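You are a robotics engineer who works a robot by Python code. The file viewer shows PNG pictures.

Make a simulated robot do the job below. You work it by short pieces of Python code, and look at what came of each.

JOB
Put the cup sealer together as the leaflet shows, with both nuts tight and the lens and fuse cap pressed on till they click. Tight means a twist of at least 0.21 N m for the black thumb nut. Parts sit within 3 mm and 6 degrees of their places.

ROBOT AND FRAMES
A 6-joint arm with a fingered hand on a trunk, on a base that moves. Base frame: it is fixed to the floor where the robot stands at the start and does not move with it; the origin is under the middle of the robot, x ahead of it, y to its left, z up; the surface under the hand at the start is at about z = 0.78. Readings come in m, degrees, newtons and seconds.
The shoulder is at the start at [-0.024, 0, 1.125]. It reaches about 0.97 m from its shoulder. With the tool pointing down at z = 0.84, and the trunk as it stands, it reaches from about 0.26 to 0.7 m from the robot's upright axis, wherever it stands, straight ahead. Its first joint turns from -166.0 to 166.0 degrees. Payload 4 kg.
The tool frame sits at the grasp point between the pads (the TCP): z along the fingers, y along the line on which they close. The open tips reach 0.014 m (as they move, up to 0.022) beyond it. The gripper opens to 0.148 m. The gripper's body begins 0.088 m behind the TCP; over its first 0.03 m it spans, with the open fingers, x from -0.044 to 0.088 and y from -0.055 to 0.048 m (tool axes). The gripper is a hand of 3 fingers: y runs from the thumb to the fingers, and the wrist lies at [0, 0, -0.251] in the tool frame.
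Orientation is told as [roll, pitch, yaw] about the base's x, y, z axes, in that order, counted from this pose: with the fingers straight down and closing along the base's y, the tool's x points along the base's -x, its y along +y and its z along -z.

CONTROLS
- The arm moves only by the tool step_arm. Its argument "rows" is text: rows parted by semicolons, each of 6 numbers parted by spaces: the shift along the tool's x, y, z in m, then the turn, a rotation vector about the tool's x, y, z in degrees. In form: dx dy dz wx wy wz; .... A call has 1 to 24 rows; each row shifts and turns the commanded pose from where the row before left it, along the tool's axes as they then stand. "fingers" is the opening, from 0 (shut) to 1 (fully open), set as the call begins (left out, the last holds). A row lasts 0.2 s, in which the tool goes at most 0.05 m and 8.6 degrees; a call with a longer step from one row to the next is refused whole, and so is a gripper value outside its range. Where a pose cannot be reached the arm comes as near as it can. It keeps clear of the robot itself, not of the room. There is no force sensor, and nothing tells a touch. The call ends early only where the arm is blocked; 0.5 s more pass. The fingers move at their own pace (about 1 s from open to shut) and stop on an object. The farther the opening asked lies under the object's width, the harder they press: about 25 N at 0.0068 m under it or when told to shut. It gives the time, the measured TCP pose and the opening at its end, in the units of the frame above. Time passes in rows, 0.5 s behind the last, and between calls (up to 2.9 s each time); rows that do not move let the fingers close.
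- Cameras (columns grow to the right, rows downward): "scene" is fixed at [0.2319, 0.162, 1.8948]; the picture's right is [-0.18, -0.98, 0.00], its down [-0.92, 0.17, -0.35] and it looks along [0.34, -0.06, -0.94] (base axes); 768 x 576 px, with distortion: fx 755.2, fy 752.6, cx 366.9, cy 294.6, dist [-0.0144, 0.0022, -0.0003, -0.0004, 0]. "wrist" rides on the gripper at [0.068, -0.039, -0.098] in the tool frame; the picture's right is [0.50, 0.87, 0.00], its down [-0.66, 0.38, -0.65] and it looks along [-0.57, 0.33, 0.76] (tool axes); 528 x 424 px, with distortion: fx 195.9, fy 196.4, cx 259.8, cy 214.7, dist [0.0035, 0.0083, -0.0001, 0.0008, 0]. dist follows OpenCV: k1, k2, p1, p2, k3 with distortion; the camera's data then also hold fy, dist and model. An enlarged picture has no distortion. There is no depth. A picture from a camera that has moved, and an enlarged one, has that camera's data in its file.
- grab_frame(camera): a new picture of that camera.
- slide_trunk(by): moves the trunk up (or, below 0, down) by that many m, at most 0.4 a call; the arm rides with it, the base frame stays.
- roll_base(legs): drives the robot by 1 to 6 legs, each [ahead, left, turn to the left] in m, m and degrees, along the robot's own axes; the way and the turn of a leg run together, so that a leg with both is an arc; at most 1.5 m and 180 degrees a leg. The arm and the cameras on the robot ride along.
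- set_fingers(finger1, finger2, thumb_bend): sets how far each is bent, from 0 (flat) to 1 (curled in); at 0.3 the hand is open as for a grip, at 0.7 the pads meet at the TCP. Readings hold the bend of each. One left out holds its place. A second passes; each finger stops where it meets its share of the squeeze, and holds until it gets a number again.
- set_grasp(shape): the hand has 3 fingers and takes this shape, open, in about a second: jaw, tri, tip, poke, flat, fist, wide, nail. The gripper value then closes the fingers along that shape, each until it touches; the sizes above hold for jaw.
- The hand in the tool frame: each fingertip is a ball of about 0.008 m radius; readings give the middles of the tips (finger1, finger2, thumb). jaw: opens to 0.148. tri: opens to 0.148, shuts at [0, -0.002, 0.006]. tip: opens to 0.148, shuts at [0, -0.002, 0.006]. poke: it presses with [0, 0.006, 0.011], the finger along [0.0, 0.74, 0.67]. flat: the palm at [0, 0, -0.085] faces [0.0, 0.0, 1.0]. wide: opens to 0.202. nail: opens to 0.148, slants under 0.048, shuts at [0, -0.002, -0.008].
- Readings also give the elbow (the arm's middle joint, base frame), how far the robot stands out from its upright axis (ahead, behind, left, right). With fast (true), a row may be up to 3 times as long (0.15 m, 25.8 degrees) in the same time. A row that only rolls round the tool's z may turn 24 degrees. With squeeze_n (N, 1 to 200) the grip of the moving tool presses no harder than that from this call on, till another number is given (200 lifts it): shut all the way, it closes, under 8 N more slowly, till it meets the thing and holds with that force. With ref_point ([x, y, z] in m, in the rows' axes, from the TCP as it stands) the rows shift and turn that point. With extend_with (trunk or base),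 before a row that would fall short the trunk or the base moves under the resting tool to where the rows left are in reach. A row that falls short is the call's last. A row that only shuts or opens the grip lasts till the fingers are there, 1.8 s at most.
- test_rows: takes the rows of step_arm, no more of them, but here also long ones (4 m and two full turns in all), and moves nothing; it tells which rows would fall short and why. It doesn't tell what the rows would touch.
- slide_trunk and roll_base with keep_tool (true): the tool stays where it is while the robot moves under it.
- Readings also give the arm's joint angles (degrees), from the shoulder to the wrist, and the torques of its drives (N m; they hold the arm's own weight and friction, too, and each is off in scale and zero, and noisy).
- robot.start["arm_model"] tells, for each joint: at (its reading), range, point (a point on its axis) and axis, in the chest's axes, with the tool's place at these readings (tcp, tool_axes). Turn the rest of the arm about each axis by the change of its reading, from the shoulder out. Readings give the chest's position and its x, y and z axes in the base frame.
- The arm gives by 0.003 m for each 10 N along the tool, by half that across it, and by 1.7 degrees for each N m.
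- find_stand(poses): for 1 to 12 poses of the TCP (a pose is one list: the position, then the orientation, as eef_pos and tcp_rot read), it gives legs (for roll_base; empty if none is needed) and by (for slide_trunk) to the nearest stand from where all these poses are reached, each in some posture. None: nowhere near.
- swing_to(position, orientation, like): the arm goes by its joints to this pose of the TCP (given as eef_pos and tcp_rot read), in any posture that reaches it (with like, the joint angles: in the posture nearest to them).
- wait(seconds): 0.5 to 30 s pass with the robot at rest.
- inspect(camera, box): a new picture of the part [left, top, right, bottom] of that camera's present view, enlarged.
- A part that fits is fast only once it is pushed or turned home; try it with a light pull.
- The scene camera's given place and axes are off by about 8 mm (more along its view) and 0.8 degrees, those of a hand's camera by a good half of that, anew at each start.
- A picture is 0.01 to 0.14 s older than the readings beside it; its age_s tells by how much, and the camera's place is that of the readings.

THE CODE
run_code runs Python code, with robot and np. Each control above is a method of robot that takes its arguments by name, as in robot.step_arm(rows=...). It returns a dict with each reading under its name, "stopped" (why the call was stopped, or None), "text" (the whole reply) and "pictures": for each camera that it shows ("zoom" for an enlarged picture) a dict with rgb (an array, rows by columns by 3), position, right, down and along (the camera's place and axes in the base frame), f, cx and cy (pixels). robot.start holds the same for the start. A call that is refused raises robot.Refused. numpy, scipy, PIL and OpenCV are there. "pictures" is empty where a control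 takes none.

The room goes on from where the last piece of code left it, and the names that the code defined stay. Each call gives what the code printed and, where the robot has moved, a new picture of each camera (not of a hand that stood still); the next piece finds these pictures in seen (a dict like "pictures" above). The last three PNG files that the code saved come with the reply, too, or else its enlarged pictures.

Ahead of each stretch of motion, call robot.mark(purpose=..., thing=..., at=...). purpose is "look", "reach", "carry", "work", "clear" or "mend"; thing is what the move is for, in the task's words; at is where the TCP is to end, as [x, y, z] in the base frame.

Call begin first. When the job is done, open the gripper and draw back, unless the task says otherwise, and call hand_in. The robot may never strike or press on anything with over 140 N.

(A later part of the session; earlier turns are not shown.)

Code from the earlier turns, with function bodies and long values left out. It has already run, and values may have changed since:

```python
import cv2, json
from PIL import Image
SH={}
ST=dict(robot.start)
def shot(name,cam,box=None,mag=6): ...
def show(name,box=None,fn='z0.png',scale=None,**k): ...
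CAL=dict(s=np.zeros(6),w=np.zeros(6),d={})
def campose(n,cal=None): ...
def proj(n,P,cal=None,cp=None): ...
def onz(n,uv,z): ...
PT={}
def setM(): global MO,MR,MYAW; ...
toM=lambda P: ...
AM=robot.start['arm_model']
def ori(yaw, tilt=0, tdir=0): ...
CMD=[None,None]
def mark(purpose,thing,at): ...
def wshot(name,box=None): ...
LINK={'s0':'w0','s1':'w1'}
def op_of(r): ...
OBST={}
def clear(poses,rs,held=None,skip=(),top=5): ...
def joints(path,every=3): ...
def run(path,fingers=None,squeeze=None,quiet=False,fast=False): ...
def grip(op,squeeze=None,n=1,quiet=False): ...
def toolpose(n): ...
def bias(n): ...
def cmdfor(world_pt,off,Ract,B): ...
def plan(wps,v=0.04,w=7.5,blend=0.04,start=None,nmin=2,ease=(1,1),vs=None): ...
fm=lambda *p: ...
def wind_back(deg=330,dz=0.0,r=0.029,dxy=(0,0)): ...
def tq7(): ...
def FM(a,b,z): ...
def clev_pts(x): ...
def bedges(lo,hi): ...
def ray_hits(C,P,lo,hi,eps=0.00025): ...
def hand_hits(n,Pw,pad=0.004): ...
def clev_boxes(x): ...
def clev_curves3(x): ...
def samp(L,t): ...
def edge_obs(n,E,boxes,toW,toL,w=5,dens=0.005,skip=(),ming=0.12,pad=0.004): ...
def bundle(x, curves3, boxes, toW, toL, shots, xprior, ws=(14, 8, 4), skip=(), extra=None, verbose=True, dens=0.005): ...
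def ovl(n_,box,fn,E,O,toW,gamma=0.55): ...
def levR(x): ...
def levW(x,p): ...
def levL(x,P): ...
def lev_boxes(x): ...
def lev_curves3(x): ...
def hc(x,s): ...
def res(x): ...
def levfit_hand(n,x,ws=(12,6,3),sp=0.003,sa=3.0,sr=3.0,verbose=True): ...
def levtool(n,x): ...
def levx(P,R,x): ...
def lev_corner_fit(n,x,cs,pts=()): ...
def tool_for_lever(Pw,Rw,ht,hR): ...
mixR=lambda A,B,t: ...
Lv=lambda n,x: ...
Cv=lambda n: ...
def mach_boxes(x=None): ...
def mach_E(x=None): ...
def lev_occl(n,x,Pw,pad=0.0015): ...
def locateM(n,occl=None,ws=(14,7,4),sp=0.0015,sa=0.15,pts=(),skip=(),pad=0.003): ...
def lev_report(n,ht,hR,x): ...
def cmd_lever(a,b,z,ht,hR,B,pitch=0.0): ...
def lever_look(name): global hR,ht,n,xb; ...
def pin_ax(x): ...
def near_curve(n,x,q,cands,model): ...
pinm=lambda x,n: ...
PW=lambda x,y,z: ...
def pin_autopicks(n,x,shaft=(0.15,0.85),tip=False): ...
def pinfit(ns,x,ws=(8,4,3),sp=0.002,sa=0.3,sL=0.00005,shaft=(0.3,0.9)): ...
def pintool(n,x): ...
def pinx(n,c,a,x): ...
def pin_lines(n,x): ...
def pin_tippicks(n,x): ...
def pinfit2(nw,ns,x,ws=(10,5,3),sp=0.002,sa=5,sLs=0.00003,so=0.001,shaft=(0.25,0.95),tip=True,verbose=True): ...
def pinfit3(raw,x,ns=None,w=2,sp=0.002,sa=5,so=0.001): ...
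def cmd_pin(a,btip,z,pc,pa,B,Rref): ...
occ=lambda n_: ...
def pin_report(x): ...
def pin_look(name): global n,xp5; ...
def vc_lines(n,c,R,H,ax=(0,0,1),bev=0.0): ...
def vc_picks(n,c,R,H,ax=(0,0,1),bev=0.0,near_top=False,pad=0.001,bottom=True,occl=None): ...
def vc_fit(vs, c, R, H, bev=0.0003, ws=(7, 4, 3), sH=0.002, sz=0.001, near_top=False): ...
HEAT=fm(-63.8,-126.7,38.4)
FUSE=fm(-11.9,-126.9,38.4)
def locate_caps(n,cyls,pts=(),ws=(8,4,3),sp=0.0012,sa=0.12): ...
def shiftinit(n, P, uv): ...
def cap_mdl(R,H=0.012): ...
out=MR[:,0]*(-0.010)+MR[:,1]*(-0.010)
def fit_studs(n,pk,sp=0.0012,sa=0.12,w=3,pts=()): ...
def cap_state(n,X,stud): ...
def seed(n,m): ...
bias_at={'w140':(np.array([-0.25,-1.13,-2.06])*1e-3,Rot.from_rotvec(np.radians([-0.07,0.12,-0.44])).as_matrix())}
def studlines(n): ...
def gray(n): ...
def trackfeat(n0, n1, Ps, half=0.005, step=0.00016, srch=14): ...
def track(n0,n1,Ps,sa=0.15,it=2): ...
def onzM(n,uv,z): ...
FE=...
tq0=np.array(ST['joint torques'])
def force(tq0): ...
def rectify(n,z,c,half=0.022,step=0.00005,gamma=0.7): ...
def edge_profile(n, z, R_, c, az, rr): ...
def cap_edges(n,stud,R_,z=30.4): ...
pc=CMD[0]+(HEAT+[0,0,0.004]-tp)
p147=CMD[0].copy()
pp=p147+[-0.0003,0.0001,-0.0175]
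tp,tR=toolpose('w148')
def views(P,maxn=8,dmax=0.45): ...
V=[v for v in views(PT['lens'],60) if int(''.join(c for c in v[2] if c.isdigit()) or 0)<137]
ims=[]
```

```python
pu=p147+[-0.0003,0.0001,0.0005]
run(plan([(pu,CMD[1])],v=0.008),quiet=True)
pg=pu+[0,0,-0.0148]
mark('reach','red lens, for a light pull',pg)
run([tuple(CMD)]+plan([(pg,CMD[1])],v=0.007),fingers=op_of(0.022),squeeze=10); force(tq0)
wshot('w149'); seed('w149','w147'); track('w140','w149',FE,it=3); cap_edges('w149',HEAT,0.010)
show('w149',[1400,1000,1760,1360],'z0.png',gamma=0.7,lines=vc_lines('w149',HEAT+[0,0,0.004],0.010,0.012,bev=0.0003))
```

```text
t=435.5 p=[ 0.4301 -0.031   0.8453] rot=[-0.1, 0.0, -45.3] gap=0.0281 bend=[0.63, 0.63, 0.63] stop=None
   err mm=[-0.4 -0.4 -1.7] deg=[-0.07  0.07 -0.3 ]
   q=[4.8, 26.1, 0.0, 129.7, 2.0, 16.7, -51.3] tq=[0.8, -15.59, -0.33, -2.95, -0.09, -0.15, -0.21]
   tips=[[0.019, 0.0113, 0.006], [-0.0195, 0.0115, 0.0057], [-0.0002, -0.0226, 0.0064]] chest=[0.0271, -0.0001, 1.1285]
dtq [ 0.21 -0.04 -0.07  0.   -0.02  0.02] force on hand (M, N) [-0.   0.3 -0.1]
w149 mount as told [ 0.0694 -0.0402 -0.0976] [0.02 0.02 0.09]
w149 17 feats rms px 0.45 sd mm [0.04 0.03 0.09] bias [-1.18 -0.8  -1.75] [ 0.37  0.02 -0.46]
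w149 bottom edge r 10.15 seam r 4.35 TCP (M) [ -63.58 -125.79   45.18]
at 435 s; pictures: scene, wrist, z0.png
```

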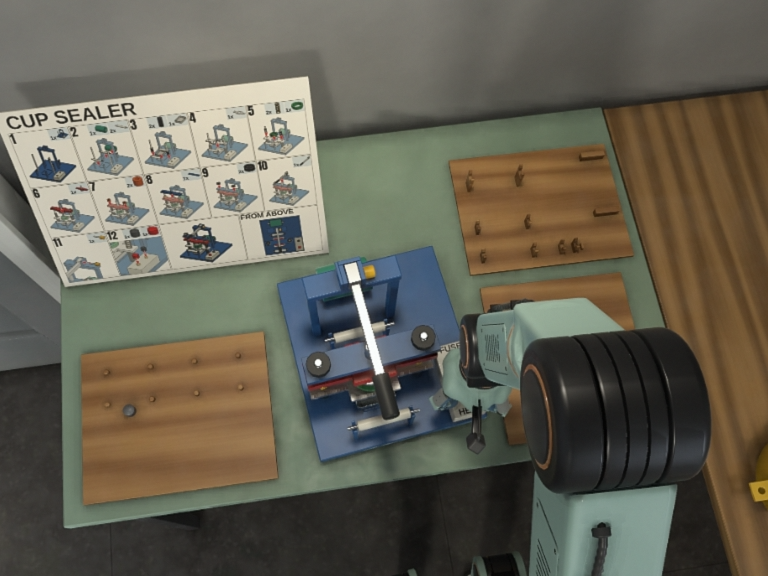

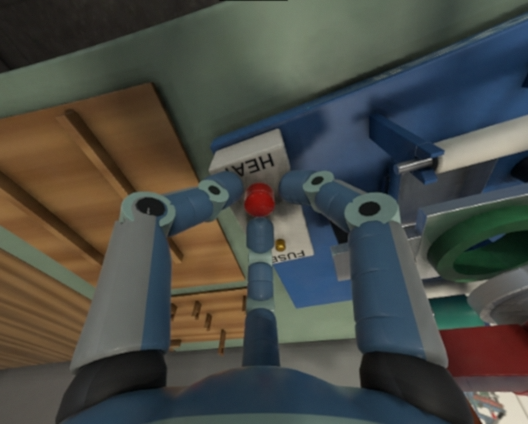

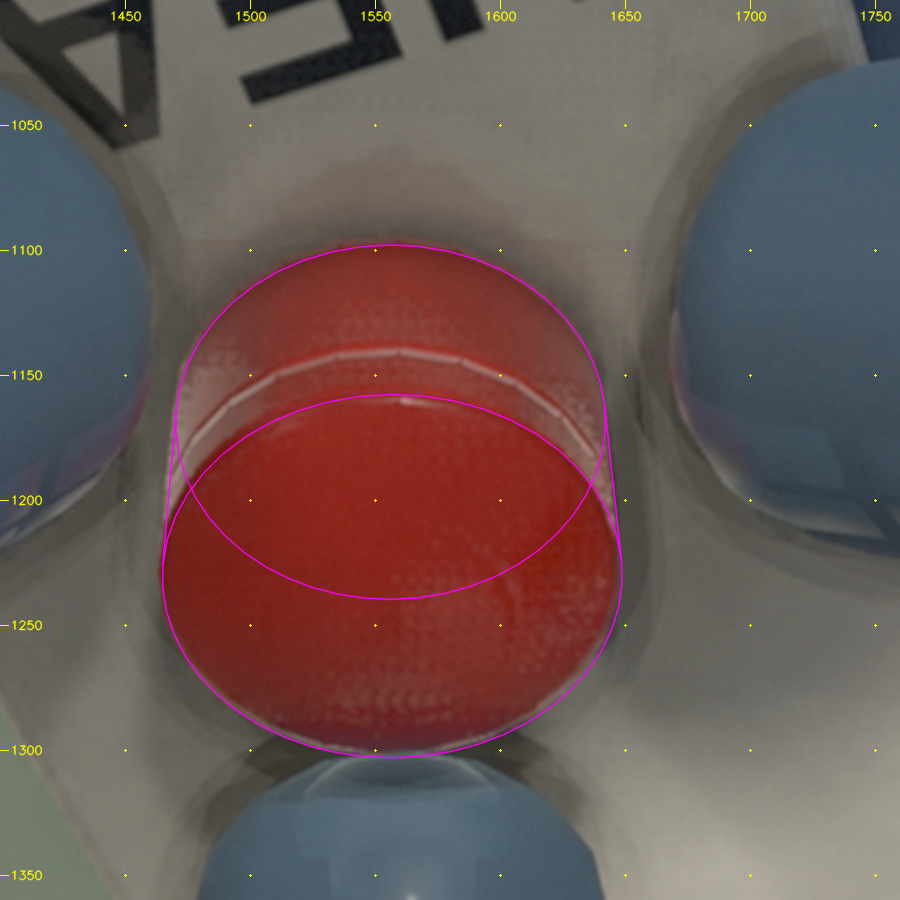

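```python
mark('work','light pull on the red lens',CMD[0]+[0,0,0.0015])
pg=CMD[0].copy(); tq2=np.array(ST['joint torques'])
grip(0,8); force(tq2)
wshot('w150'); seed('w150','w149'); track('w140','w150',FE,it=3); cap_edges('w150',HEAT,0.010)
show('w150',[1400,1000,1760,1360],'z0.png',gamma=0.7,lines=vc_lines('w150',HEAT+[0,0,0.004],0.010,0.012,bev=0.0003))
run(plan([(pg+[0,0,0.0015],CMD[1])],v=0.002)); force(tq2)
wshot('w151'); seed('w151','w150'); track('w140','w151',FE,it=3); cap_edges('w151',HEAT,0.010)
show('w151',[1400,1000,1760,1360],'z1.png',gamma=0.7,lines=vc_lines('w151',HEAT+[0,0,0.004],0.010,0.012,bev=0.0003))
```

```text
t=436.6 p=[ 0.4294 -0.0335  0.8442] rot=[-0.1, 0.0, -45.3] gap=0.017 bend=[0.66, 0.66, 0.65] stop=None
   err mm=[-1.1 -2.9 -2.8] deg=[-0.07  0.07 -0.3 ]
   q=[4.8, 26.1, 0.0, 129.8, 2.0, 16.7, -51.3] tq=[0.18, -15.93, -0.47, -3.83, 0.07, -0.39, -0.24]
   tips=[[0.0132, 0.0082, 0.0052], [-0.0135, 0.008, 0.0044], [-0.0001, -0.0156, 0.0065]] chest=[0.027, -0.0003, 1.1285]
dtq [-0.62 -0.34 -0.88  0.16 -0.24 -0.03] force on hand (M, N) [-1.4 -1.6 -0.5]
w150 mount as told [ 0.0709 -0.0385 -0.0986] [0.06 0.05 0.08]
w150 16 feats rms px 0.58 sd mm [0.04 0.03 0.09] bias [-1.78 -1.17 -2.13] [ 0.43  0.04 -0.44]
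w150 bottom edge r 10.15 seam r 4.35 TCP (M) [ -64.21 -126.1    44.8 ]
t=437.4 p=[ 0.4291 -0.0337  0.8446] rot=[-0.1, 0.0, -45.3] gap=0.0168 bend=[0.66, 0.66, 0.66] stop=None
   err mm=[-1.4 -3.1 -3.9] deg=[-0.07  0.07 -0.3 ]
   q=[4.9, 25.9, 0.0, 130.0, 2.1, 16.6, -51.4] tq=[0.49, -16.77, -0.38, -2.65, 0.05, 0.1, -0.27]
   tips=[[0.0132, 0.0082, 0.0052], [-0.0139, 0.008, 0.005], [-0.0001, -0.0156, 0.0065]] chest=[0.0274, -0.0002, 1.1285]
dtq [-0.31 -1.18  0.3   0.14  0.25 -0.06] force on hand (M, N) [ 0.8 -1.4 -3.5]
w151 mount as told [ 0.0711 -0.0392 -0.0985] [-0.06 -0.07  0.12]
w151 16 feats rms px 0.66 sd mm [0.04 0.03 0.09] bias [-2.06 -1.31 -3.23] [ 0.45 -0.03 -0.43]
w151 bottom edge r 10.15 seam r 4.35 TCP (M) [ -64.5  -126.23   45.19]
at 437 s; pictures: scene, wrist, z0.png, z1.png
```

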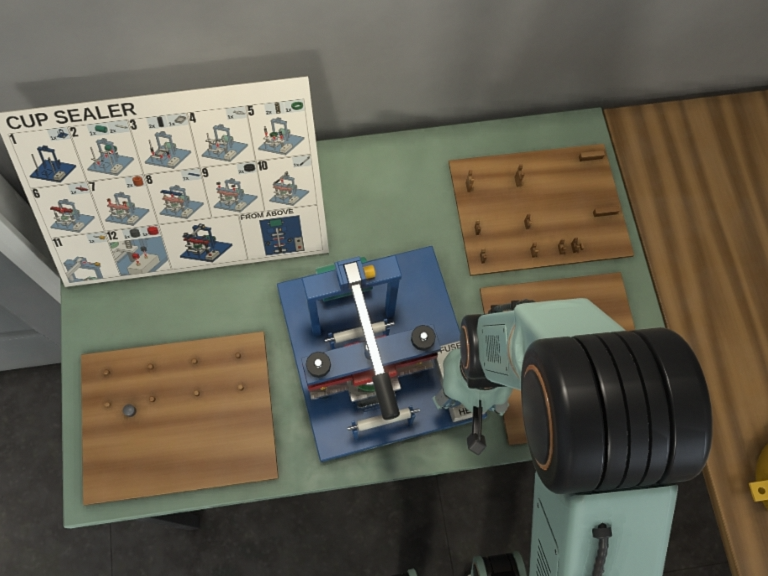

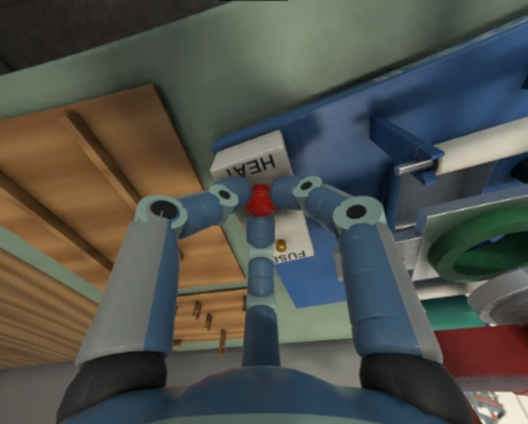

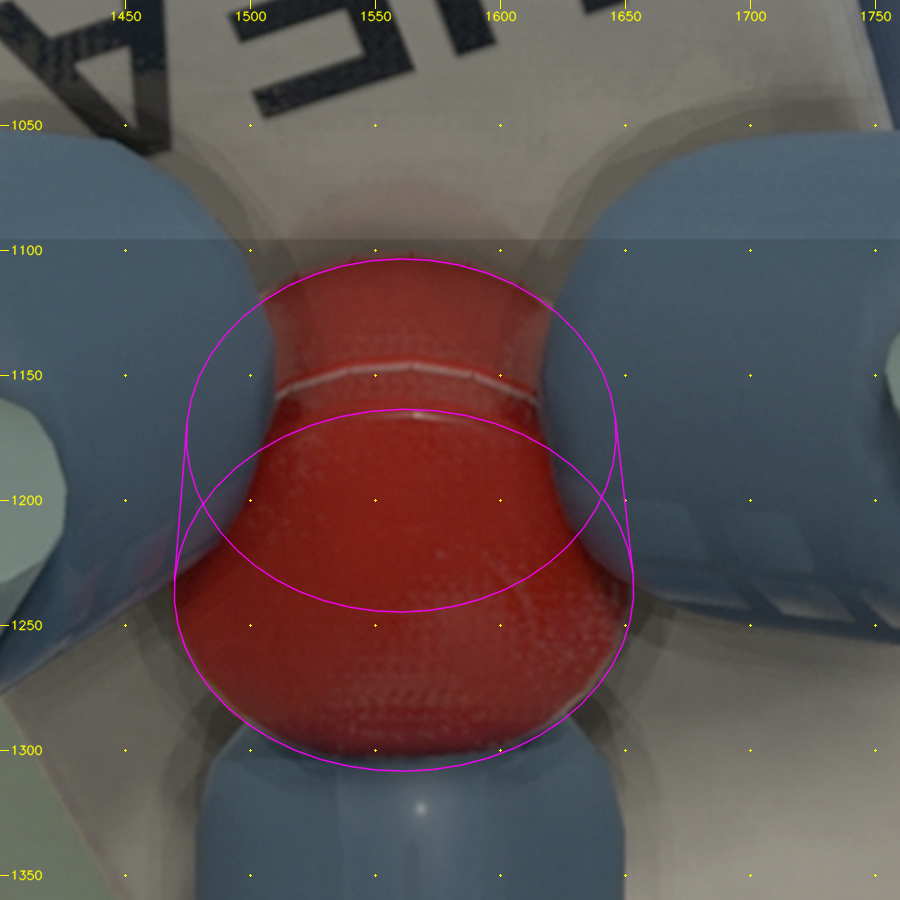

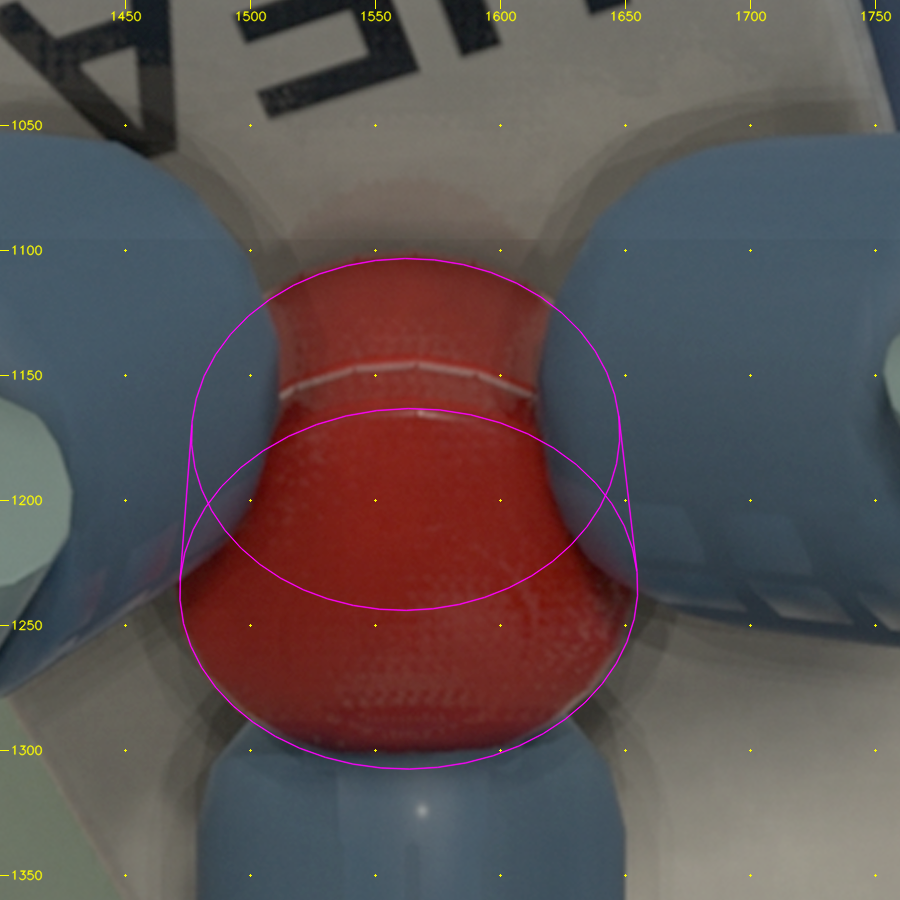

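```python
def seam_facets(n,stud,R_,z):
    C=campose(n)[0]; a0=np.radians(165); az=np.arange(-30,30.01,0.1); rr=np.arange(R_-0.0012,R_+0.0012,0.00002)
    A,Rr=np.meshgrid(a0+np.radians(az),rr); P=np.stack([stud[0]+Rr*np.cos(A),stud[1]+Rr*np.sin(A),0*A+MO[2]+z*1e-3],-1)
    uv=proj(n,P.reshape(-1,3)).reshape(*A.shape,2).astype(np.float32)
    return cv2.remap(SH[n]['img'],uv[...,0],uv[...,1],cv2.INTER_CUBIC)
ns=('w143','w145','w146','w147','w148','w149','w150','w151')
o=np.vstack([np.clip(255*(seam_facets(n,HEAT,0.010,39.0)/255.)**0.6,0,255).astype(np.uint8) for n in ns]); o=np.ascontiguousarray(o)
for i,n in enumerate(ns): cv2.putText(o,n,(3,i*120+15),0,0.5,(255,255,0),1)
Image.fromarray(o).save('z0.png')
ims=[rectify(n,42.2,HEAT,half=0.0135,step=0.00005) for n in ('w147','w149','w150','w151')]
for im in ims: cv2.circle(im,(270,270),200,(255,0,255),1,cv2.LINE_AA)
Image.fromarray(np.vstack([np.hstack(ims[:2]),np.hstack(ims[2:])])).save('z1.png')
```

```text
at 437 s; pictures: z0.png, z1.png
```

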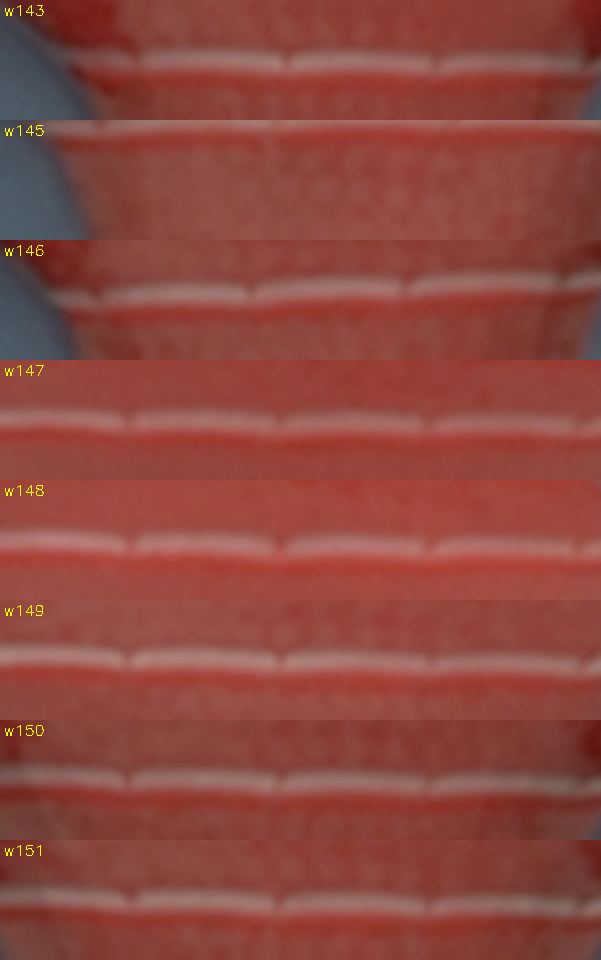

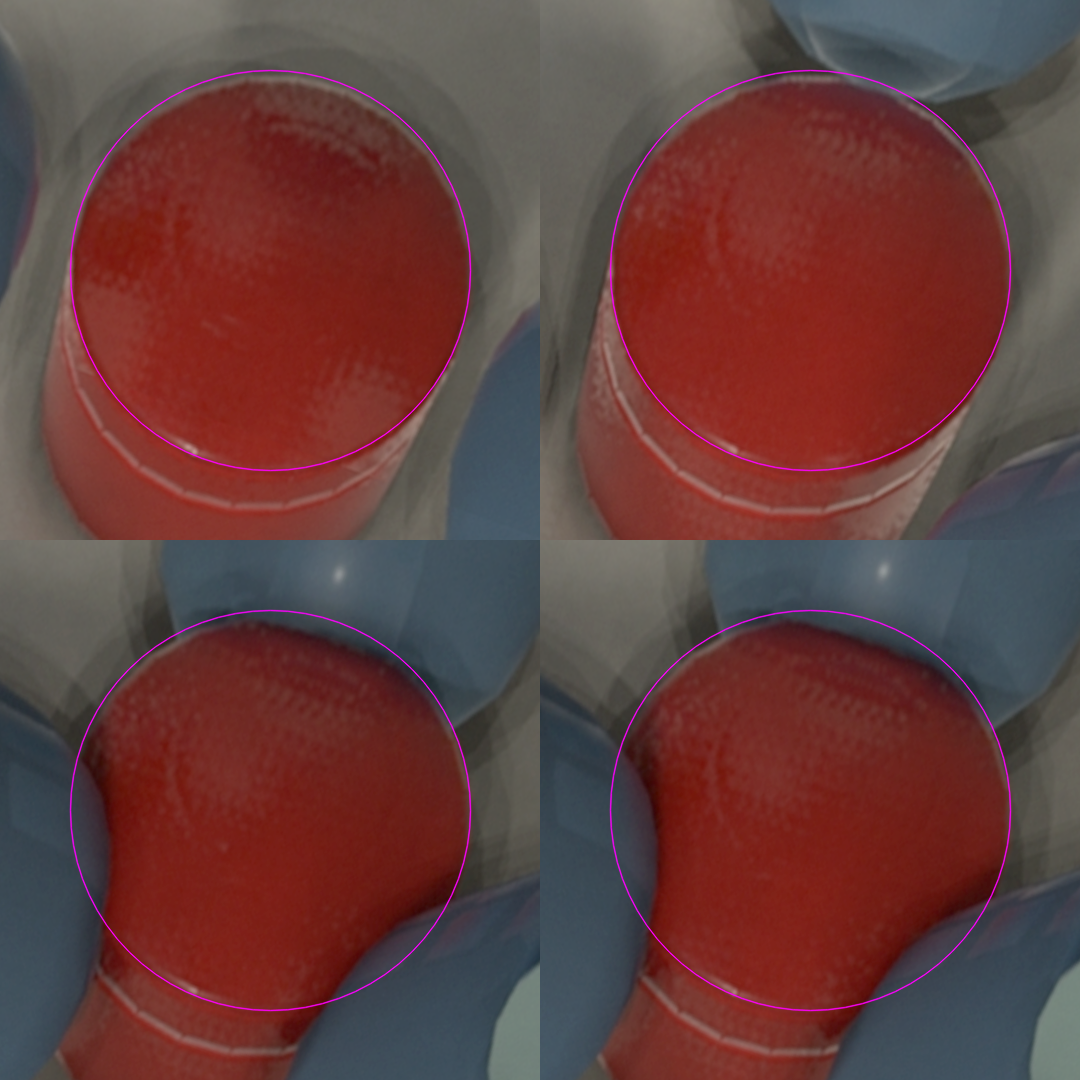

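```python
OBST['lensM']=('C',HEAT+[0,0,0.004],0.010,HEAT[2]-0.008,HEAT[2]+0.008)
Rl=lambda yaw,tilt: ori(yaw,tilt,yaw-90)
print([(j['range'],j['at']) for j in AM['joints']] if isinstance(AM,dict) and 'joints' in AM else AM)
for tilt in (6,7,8,9,10):
    Rf=Rl(4.7,tilt)
    for nm,top,off,r in (('grip',FUSE+[0,0,0.004],(0,0,0.003),0.021),('place',FUSE+[0,0,0.007],(0,0,0.003),0.021),('press',FUSE+[0,0,0.004],(0,0,0.0155),0.008),('press0',FUSE+[0,0,0.004],(0,0,0.019),0.021)):
        p=top-Rf@np.array(off); print(tilt,nm,end=' '); clear([(p,Rf)],r,skip=('box',),top=4)
Rf=Rl(4.7,9); p=FUSE+[0,0,0.007]
path=plan([(CMD[0]+[0,-0.02,0.2],CMD[1]),(p+[0,-0.03,0.2],Rf),(p,Rf)]); joints(path)
```

```text
{'at': [36.36, 6.95, 0.0, 118.73, 6.03, 48.34, -130.13], 'range': [[-164.0, 164.0], [-84.0, 118.0], [0.0, 0.0], [2.0, 147.0], [-164.0, 164.0], [-115.0, 115.0], [-172.0, 172.0]], 'point': [[0.03, 0.0, -0.1675], [0.03, 0.0, 0.0], [0.0409, -0.0081, 0.1115], [0.0969, -0.0492, 0.367], [0.1871, -0.1156, 0.3334], [0.3408, -0.2288, 0.1964], [0.3501, -0.2288, 0.127]], 'axis': [[0.0, 0.0, -1.0], [0.5929, 0.8053, 0.0], [0.0, 0.0, 0.0], [0.5929, 0.8053, 0.0], [0.6542, -0.4816, -0.5832], [0.6389, 0.7645, 0.0853], [0.1324, 0.0, -0.9912]], 'slides': [False, False, False, False, False, False, False], 'tcp': [0.374, -0.2288, -0.0521], 'tool_axes': [[-0.9912, 0.0, -0.1324], [0.0, 1.0, 0.0], [0.1324, 0.0, -0.9912]]}
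6 grip clear: [('bar', np.float64(-2.4), 'body', 0), ('nutRm', np.float64(4.3), 'body', 0), ('spcRm', np.float64(6.0), 'body', 0), ('lensM', np.float64(10.3), 'f12', 0)]
6 place clear: [('bar', np.float64(-2.4), 'body', 0), ('nutRm', np.float64(4.3), 'body', 0), ('spcRm', np.float64(6.5), 'body', 0), ('lensM', np.float64(11.6), 'f12', 0)]
6 press clear: [('bar', np.float64(-1.0), 'body', 0), ('nutRm', np.float64(4.2), 'body', 0), ('spcRm', np.float64(11.9), 'body', 0), ('postR', np.float64(15.2), 'body', 0)]
6 press0 clear: [('bar', np.float64(0.4), 'body', 0), ('nutRm', np.float64(4.6), 'body', 0), ('headW', np.float64(13.4), 'f20', 0), ('spcRm', np.float64(14.3), 'body', 0)]
7 grip clear: [('bar', np.float64(-0.6), 'body', 0), ('nutRm', np.float64(6.3), 'body', 0), ('spcRm', np.float64(7.8), 'body', 0), ('lensM', np.float64(10.3), 'f12', 0)]
7 place clear: [('bar', np.float64(-0.6), 'body', 0), ('nutRm', np.float64(6.3), 'body', 0), ('spcRm', np.float64(8.4), 'body', 0), ('lensM', np.float64(11.7), 'f12', 0)]
7 press clear: [('bar', np.float64(1.1), 'body', 0), ('nutRm', np.float64(6.2), 'body', 0), ('spcRm', np.float64(13.7), 'body', 0), ('headW', np.float64(16.3), 'f20', 0)]
7 press0 clear: [('bar', np.float64(2.5), 'body', 0), ('nutRm', np.float64(6.7), 'body', 0), ('headW', np.float64(14.3), 'f20', 0), ('spcRm', np.float64(16.2), 'body', 0)]
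8 grip clear: [('bar', np.float64(1.2), 'body', 0), ('nutRm', np.float64(8.3), 'body', 0), ('spcRm', np.float64(9.7), 'body', 0), ('lensM', np.float64(10.3), 'f12', 0)]
8 place clear: [('bar', np.float64(1.2), 'body', 0), ('nutRm', np.float64(7.9), 'body', 0), ('spcRm', np.float64(10.2), 'body', 0), ('lensM', np.float64(11.7), 'f12', 0)]
8 press clear: [('bar', np.float64(3.2), 'body', 0), ('nutRm', np.float64(8.3), 'body', 0), ('spcRm', np.float64(15.6), 'body', 0), ('headW', np.float64(17.2), 'f20', 0)]
8 press0 clear: [('bar', np.float64(4.6), 'body', 0), ('nutRm', np.float64(8.8), 'body', 0), ('headW', np.float64(15.2), 'f20', 0), ('lensM', np.float64(17.1), 'f12', 0)]
9 grip clear: [('bar', np.float64(3.0), 'body', 0), ('lensM', np.float64(10.3), 'f12', 0), ('nutRm', np.float64(10.4), 'body', 0), ('spcRm', np.float64(11.5), 'body', 0)]
9 place clear: [('bar', np.float64(3.0), 'body', 0), ('nutRm', np.float64(9.5), 'body', 0), ('lensM', np.float64(11.8), 'f12', 0), ('spcRm', np.float64(12.1), 'body', 0)]
9 press clear: [('bar', np.float64(5.2), 'body', 0), ('nutRm', np.float64(10.3), 'body', 0), ('spcRm', np.float64(17.5), 'body', 0), ('headW', np.float64(18.2), 'f20', 0)]
9 press0 clear: [('bar', np.float64(6.7), 'body', 0), ('nutRm', np.float64(10.8), 'body', 0), ('headW', np.float64(16.1), 'f20', 0), ('lensM', np.float64(17.1), 'f12', 0)]
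10 grip clear: [('bar', np.float64(4.8), 'body', 0), ('lensM', np.float64(10.3), 'f12', 0), ('nutRm', np.float64(12.1), 'body', 0), ('plateW', np.float64(12.6), 'f21', 0)]
10 place clear: [('bar', np.float64(4.8), 'body', 0), ('nutRm', np.float64(11.1), 'body', 0), ('lensM', np.float64(11.8), 'f12', 0), ('plateW', np.float64(13.1), 'f21', 0)]
10 press clear: [('bar', np.float64(7.3), 'body', 0), ('nutRm', np.float64(12.3), 'body', 0), ('headW', np.float64(19.1), 'f20', 0), ('spcRm', np.float64(19.5), 'body', 0)]
10 press0 clear: [('bar', np.float64(8.7), 'body', 0), ('nutRm', np.float64(12.9), 'body', 0), ('headW', np.float64(17.0), 'f20', 0), ('lensM', np.float64(17.1), 'f12', 0)]
17 rows; q end [   9.   31.  119.   22.   27. -124.] min [   5.    2.  114.    1.   20. -124.] max [ 13.  31. 130.  22.  53. -52.] maxstep [1. 5. 3. 2. 7. 9.] err 0.0
at 437 s; pictures: none, as the robot has not moved
```

```python
Rp=Rl(-25,4.5)
Bp=(np.array([0.0004,-0.0002,-0.001]),np.eye(3))
phov,_=cmdfor(PT['fcap']+[0,0,0.022],np.array([0,0,0.003]),Rp,Bp)
R0_=CMD[1].copy(); p0=CMD[0].copy()
pup=p0+[0,0,0.07]+out*0.5
path1=[tuple(CMD)]+plan([(p0+[0,0,0.02],R0_,0.01),(pup,R0_)],vs=[0.02,0.04],ease=(1,0))
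wps=[(fm(-72,-120,255),mixR(R0_,Rp,0.1),0.07),(fm(-35,120,255),mixR(R0_,Rp,0.55),0.08),(phov+[-0.003,-0.015,0.10],Rp,0.06),(phov,Rp)]
path2=plan(wps,vs=[0.045,0.045,0.045,0.03],start=path1[-1],ease=(0,1))
joints(path1+path2); clear(path1[3:]+path2,0.022,skip=('box',),top=8)
print(len(path1),len(path2),np.array([toM(p)*1e3 for p,_ in path1+path2]).round(0).tolist())
```

```text
22 rows; q end [-45.  54.  74.  -6.  43. -16.] min [-45.  -2.  74.  -6.  17. -52.] max [  6.  54. 130.   2.  51. -16.] maxstep [7. 6. 7. 1. 7. 6.] err 0.0
clear: [('fcap', np.float64(14.5), 'th2', 18), ('peg3', np.float64(25.1), 'th2', 18), ('table', np.float64(25.7), 'th2', 18), ('peg4', np.float64(29.8), 'f22', 18), ('levHd', np.float64(35.5), 'f12', 5), ('levS', np.float64(41.0), 'f22', 5), ('bar', np.float64(43.1), 'f22', 1), ('headW', np.float64(44.9), 'f22', 0)]
4 18 [[-62.0, -125.0, 48.0], [-62.0, -125.0, 57.0], [-64.0, -126.0, 81.0], [-67.0, -130.0, 118.0], [-69.0, -127.0, 162.0], [-70.0, -122.0, 206.0], [-68.0, -98.0, 242.0], [-62.0, -57.0, 255.0], [-56.0, -13.0, 255.0], [-49.0, 30.0, 255.0], [-42.0, 74.0, 253.0], [-32.0, 116.0, 246.0], [-21.0, 156.0, 232.0], [-8.0, 194.0, 212.0], [5.0, 230.0, 191.0], [18.0, 267.0, 170.0], [31.0, 302.0, 148.0], [40.0, 329.0, 120.0], [45.0, 344.0, 90.0], [47.0, 350.0, 60.0], [48.0, 353.0, 38.0], [48.0, 355.0, 27.0]]
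at 437 s; pictures: none, as the robot has not moved
```

```python
mark('clear','red lens',pup)
run(path1,fingers=op_of(0.022),quiet=True)
mark('reach','fuse cap',PT['fcap']+[0,0,0.003])
run(path2)
wshot('w152')
CAL['d']['w152']=np.r_[CMD[0]+Bp[0]-SH['w152']['tp'],np.zeros(3)]
pegs={k:OBST[k] for k in ('peg1','peg2','peg3','peg4','peg5','peg6','peg7')}
L=vc_lines('w152',PT['fcap'],0.0085,0.012,bev=0.0003)
for k,o in pegs.items():
    print(k,o); L+=vc_lines('w152',o[1],o[2],o[4]-o[3])
show('w152',None,'z0.png',gamma=0.8,lines=L)
show('w152',[1400,940,1720,1260],'z1.png',gamma=0.7,lines=L)
```

```text
t=443.3 p=[0.5024 0.4567 0.8256] rot=[4.7, 0.0, -25.1] gap=0.0276 bend=[0.63, 0.63, 0.63] stop=None
   err mm=[ 0.8 -0.2 -1.2] deg=[ 0.18 -0.08 -0.1 ]
   q=[-44.9, 53.6, 0.0, 74.4, -5.6, 42.5, -16.5] tq=[-1.47, -24.89, -0.28, -5.64, 0.01, -0.21, -0.23]
   tips=[[0.0187, 0.0103, 0.0056], [-0.0181, 0.0104, 0.0057], [0.0003, -0.0218, 0.0062]] chest=[0.0271, -0.0001, 1.1285]
w152 mount as told [ 0.0693 -0.0398 -0.0987] [ 0.15  0.01 -0.12]
peg1 ('C', array([0.5086, 0.291 , 0.7939]), 0.0043, np.float64(0.7888193286039361), np.float64(0.793871053812551))
peg2 ('C', array([0.5112, 0.3567, 0.7947]), 0.0043, np.float64(0.7888193286039361), np.float64(0.7947459015231259))
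peg3 ('C', array([0.5141, 0.4227, 0.7942]), 0.0043, np.float64(0.7888193286039361), np.float64(0.7941895492767459))
peg4 ('C', array([0.5168, 0.4889, 0.7944]), 0.0043, np.float64(0.7888193286039361), np.float64(0.7944417577002332))
peg5 ('C', array([0.5589, 0.2888, 0.797 ]), 0.0043, np.float64(0.7888193286039361), 0.797)
peg6 ('C', array([0.561 , 0.3544, 0.795 ]), 0.0043, np.float64(0.7888193286039361), np.float64(0.7950040646520363))
peg7 ('C', array([0.5639, 0.4206, 0.7946]), 0.0043, np.float64(0.7888193286039361), np.float64(0.7945739214338302))
at 443 s; pictures: scene, wrist, z0.png, z1.png
```

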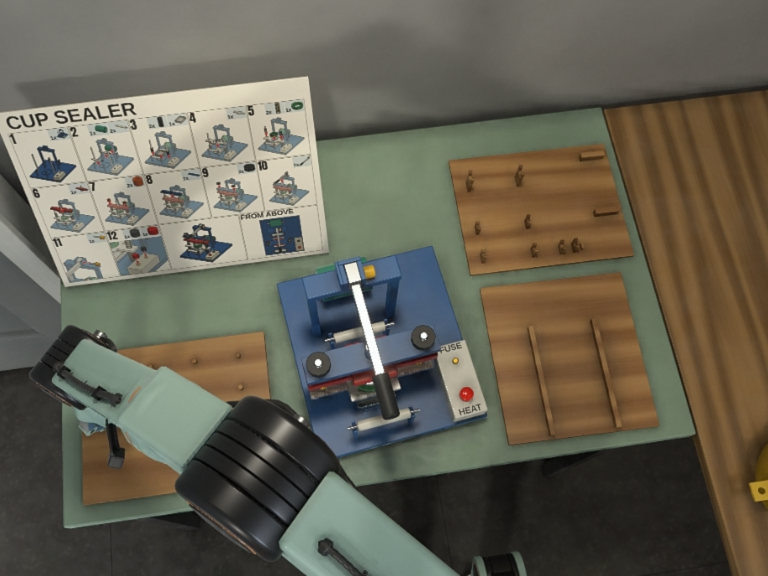

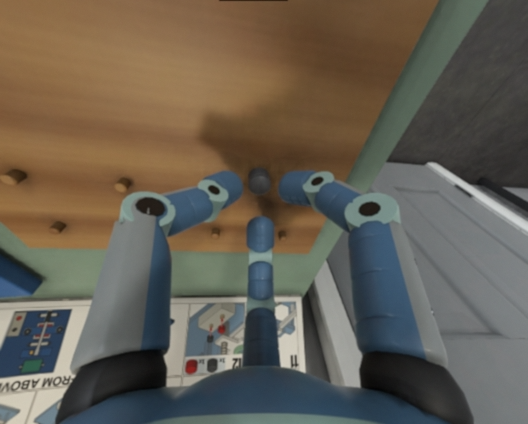

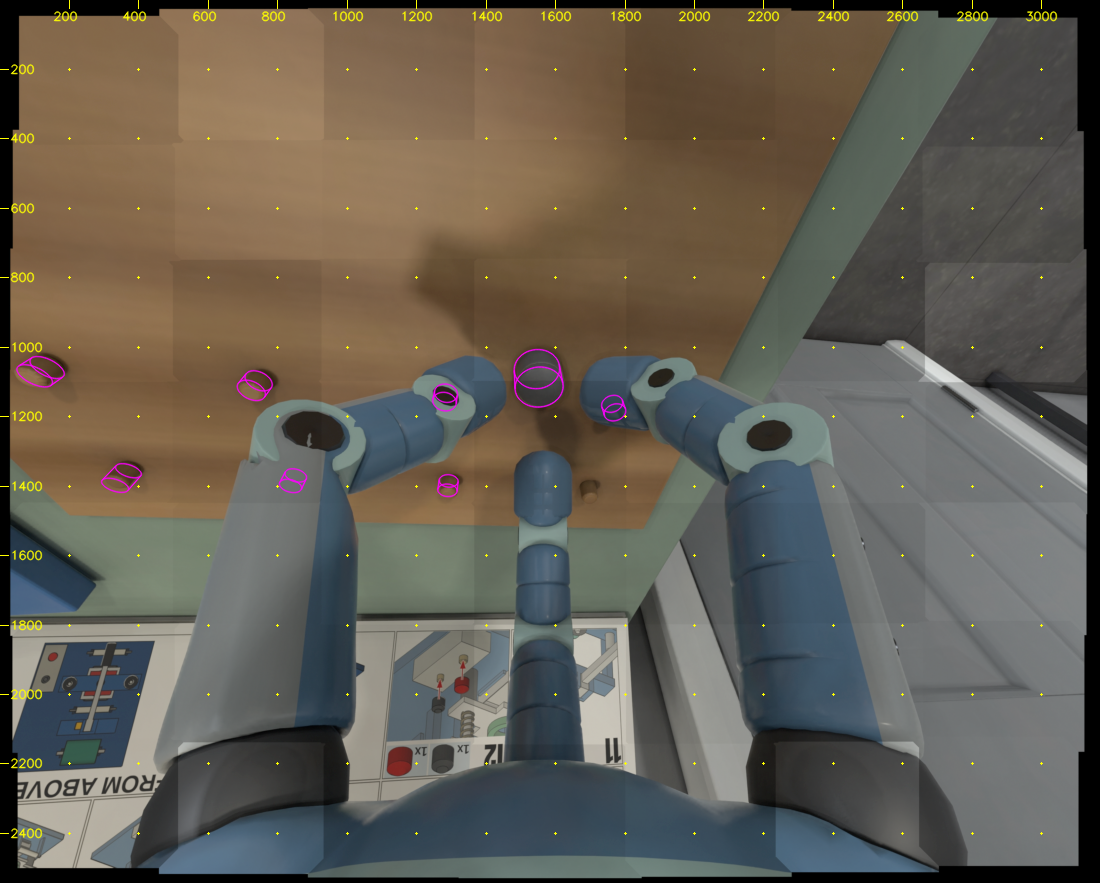

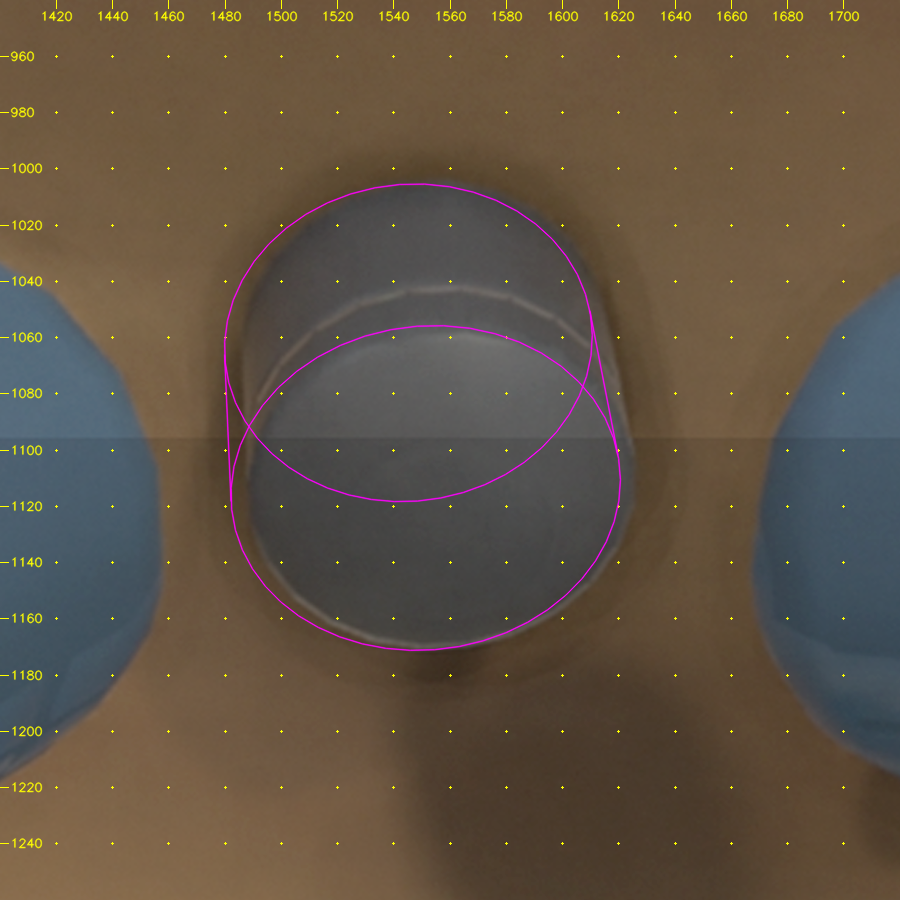

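```python
ims=[]
for k in ('peg1','peg2','peg5','peg7'):
    o=pegs[k]; q=np.ravel(proj('w152',o[1])); ims.append(cv2.resize(show('w152',[q[0]-80,q[1]-90,q[0]+100,q[1]+90],None,gamma=0.6,scale=3,lines=vc_lines('w152',o[1],o[2],o[4]-o[3])),(540,540)))
Image.fromarray(np.vstack([np.hstack(ims[:2]),np.hstack(ims[2:])])).save('z0.png')
d152=CAL['d']['w152'].copy()
shiftinit('w152',PT['fcap'],np.ravel(proj('w152',PT['fcap']))+[5.5,0])
locate_caps('w152',[(PT['fcap'],0.0085,0.012,0.0003)],ws=(4,3))
tp,tR=toolpose('w152'); print('cap top in tool',(tR.T@(PT['fcap']-tp)*1e3).round(2))
show('w152',[1400,940,1720,1260],'z1.png',gamma=0.7,lines=vc_lines('w152',PT['fcap'],0.0085,0.012,bev=0.0003))
```

```text
fit [-0.16 -0.73  0.04  0.02  0.11 -0.02] sd [0.23 0.09 0.34 2.07 2.09 2.09] 
  res [-0.2  0.   0.1  0.8  0.3  0.3 -0.2 -0.2  0.1 -0.5 -0.2 -1.9 -2.2  0.5  0.5  0.5  0.3  0.3  0.3  0.  -0.2 -0.2  0.1  0.5  0.5 -0.1 -0.6  0.   0.   0.1 -0. ]
bias [ 0.64 -0.92 -1.15] [ 0.18 -0.08 -0.1 ]
cap top in tool [ 0.52 -1.25 24.82]
at 443 s; pictures: z0.png, z1.png
```

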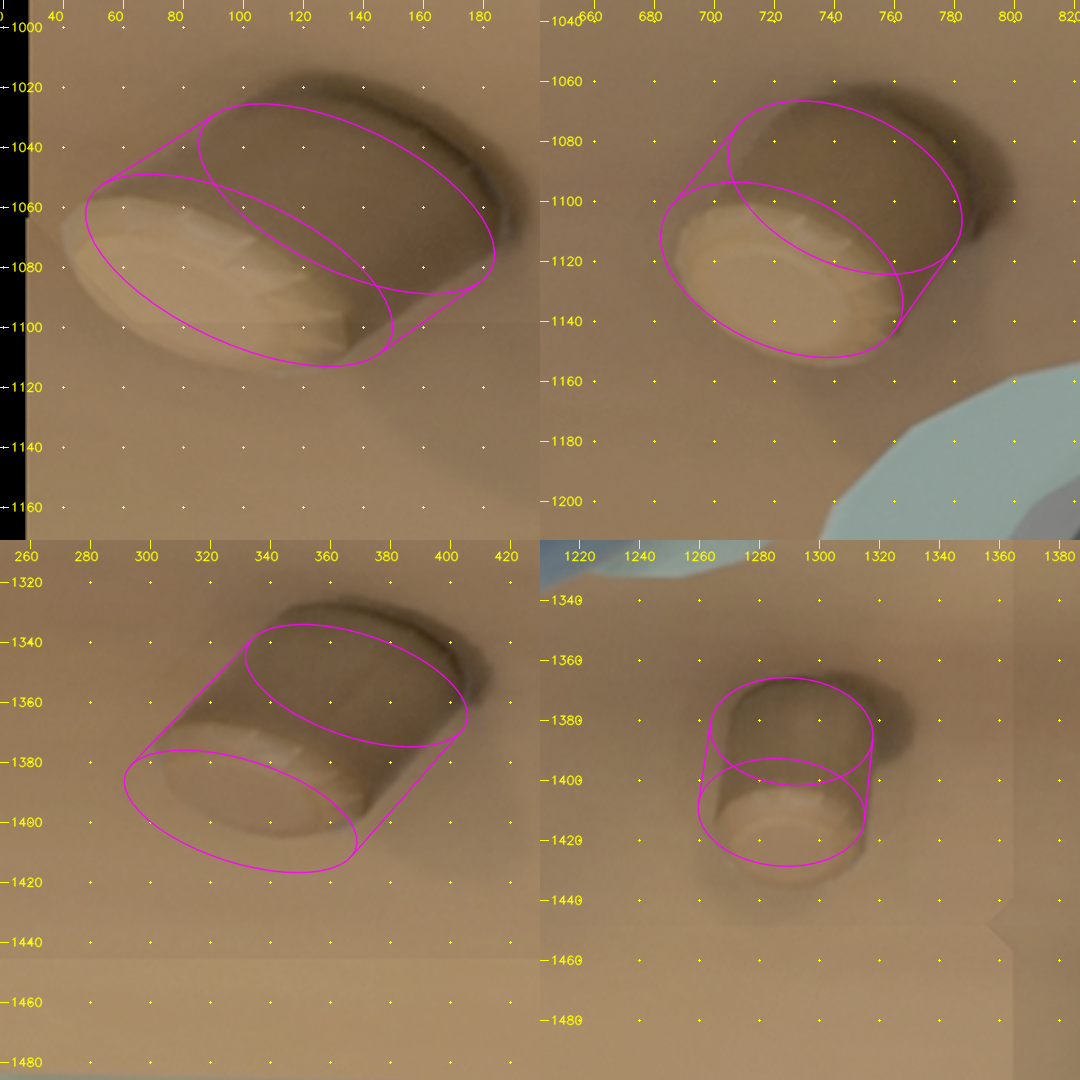

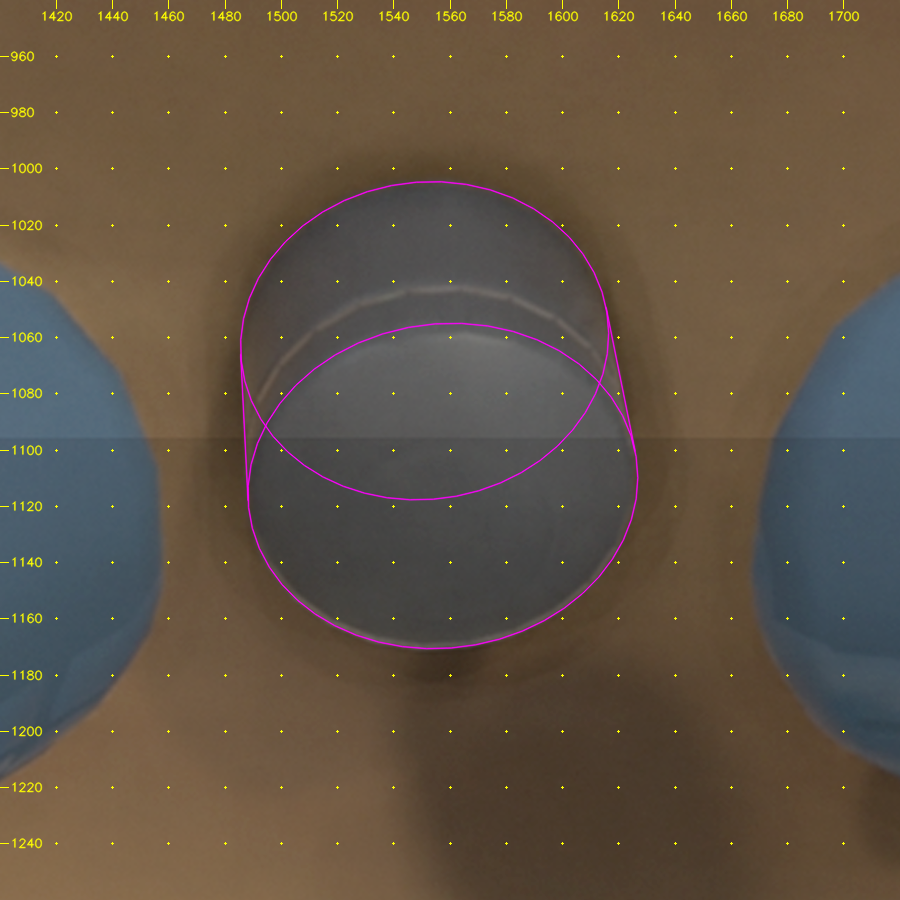

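```python
B=bias('w152'); bias_at['w152']=B; tp,tR=toolpose('w152')
B2=(B[0]+[0.0002,-0.0002,0.0006],B[1])
pg,_=cmdfor(PT['fcap'],np.array([0,0.0003,0.0035]),tR,B2)
run(plan([(pg,CMD[1])],v=0.009),fingers=op_of(0.019))
wshot('w153',[100,100,400,300]); seed('w153','w152')
show('w153',[1400,1020,1720,1340],'z1.png',gamma=0.7,lines=vc_lines('w153',PT['fcap'],0.0085,0.012,bev=0.0003))
```

```text
t=444.4 p=[0.5018 0.4569 0.8045] rot=[4.7, 0.0, -25.1] gap=0.0221 bend=[0.65, 0.65, 0.64] stop=None
   err mm=[ 0.8 -0.6 -0.3] deg=[ 0.18 -0.08 -0.1 ]
   q=[-44.7, 56.0, 0.0, 73.5, -5.7, 40.9, -16.4] tq=[-2.15, -24.77, -0.27, -5.38, -0.08, -0.17, -0.17]
   tips=[[0.0164, 0.0082, 0.0059], [-0.0159, 0.0081, 0.0065], [-0.0002, -0.018, 0.0048]] chest=[0.0271, -0.0002, 1.1285]
w153 mount as told [ 0.0697 -0.0391 -0.0971] [ 0.09 -0.06 -0.03]
at 444 s; pictures: scene, wrist, z1.png
```

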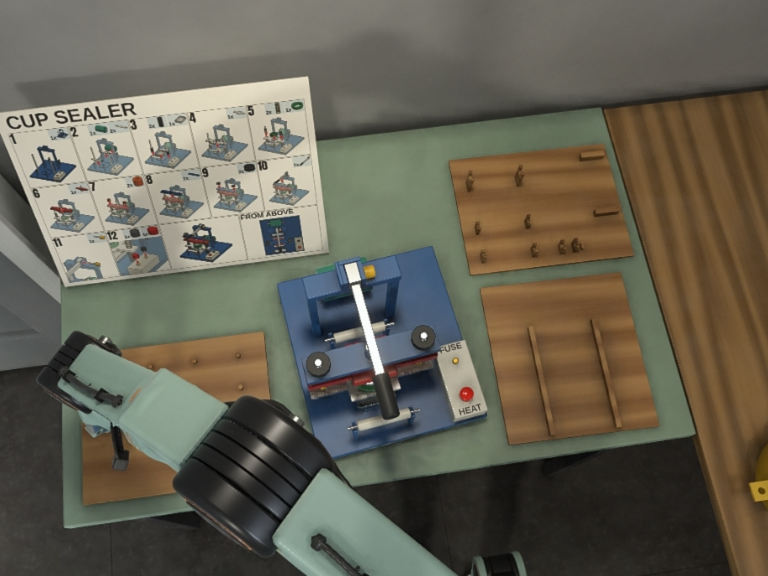

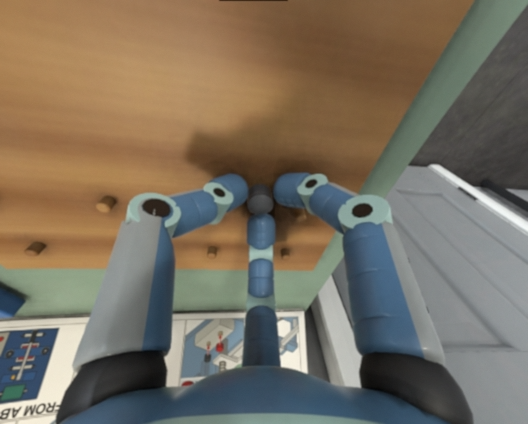

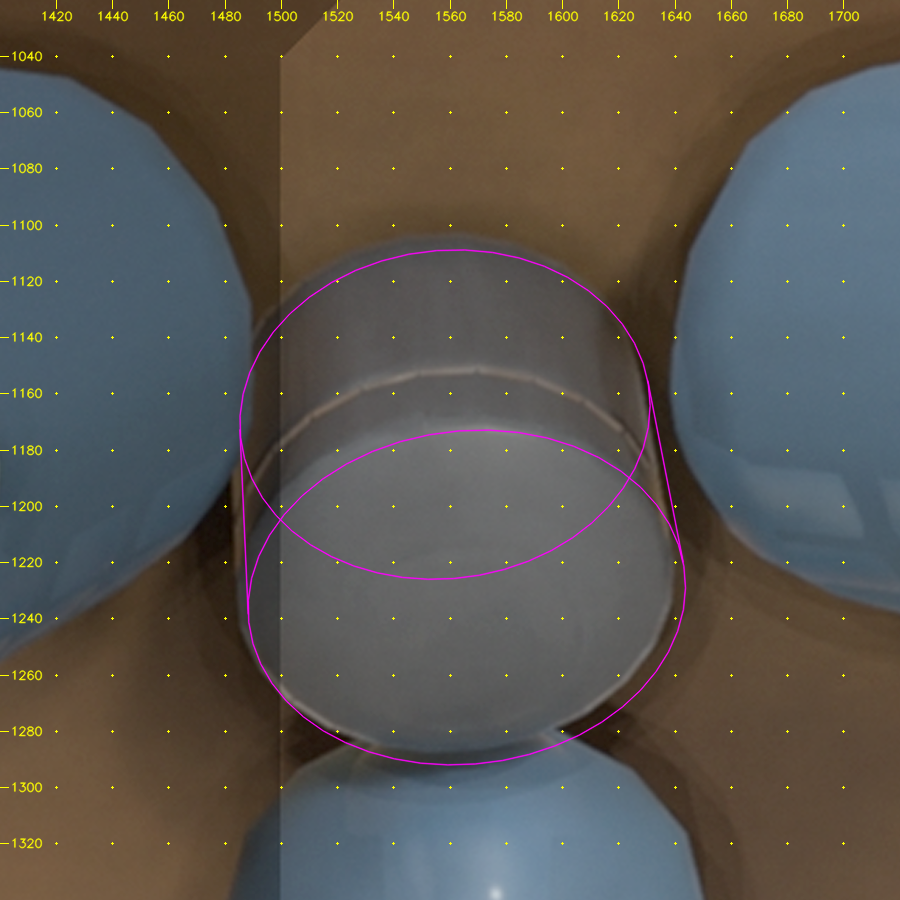

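```python
shiftinit('w153',PT['fcap'],np.ravel(proj('w153',PT['fcap']))+[-3.5,-5])
locate_caps('w153',[(PT['fcap'],0.0085,0.012,0.0003)],ws=(4,3))
tp,tR=toolpose('w153'); print('cap top in tool',(tR.T@(PT['fcap']-tp)*1e3).round(2))
Fp=[pegs[k][1]*[1,1,0]+[0,0,0.7945] for k in ('peg2','peg5','peg7')]+[onz('w152',(1697,1420),0.7945)]
dsave=CAL['d']['w153'].copy()
try:
    pk=trackfeat('w152','w153',Fp+[PT['fcap']],half=0.006)
    print([(np.array(u)-np.ravel(proj('w153',P))).round(1).tolist() for P,u in pk])
except Exception as e: print(e)
show('w153',[1400,1020,1720,1340],'z1.png',gamma=0.7,lines=vc_lines('w153',PT['fcap'],0.0085,0.012,bev=0.0003))
for nm,t in zip(('f1','f2','th'),ST['fingertips']): print(nm,'centre above board mm',round(((tp+tR@np.array(t))[2]-0.7888)*1e3,1))
```

```text
fit [ 0.72  0.19 -1.01 -0.1  -0.03  0.02] sd [0.22 0.06 0.27 2.09 2.09 2.09] 
  res [ 0.2  0.2  0.2  0.5  0.2  0.2 -2.2 -0.5 -0.2  0.1  0.3  0.6  0.8  0.1 -0.2 -1.7  0.5  0.3 -0.2 -0.2 -0.2  0.   0.6  0.2 -0.8 -0.  -0.   0. ]
bias [ 1.51 -0.4  -1.32] [ 0.18 -0.09 -0.1 ]
cap top in tool [ 0.3  -0.57  2.65]
[[0.6, 1.0]]
f1 centre above board mm 9.5
f2 centre above board mm 8.9
th centre above board mm 8.4
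at 444 s; pictures: z1.png
```

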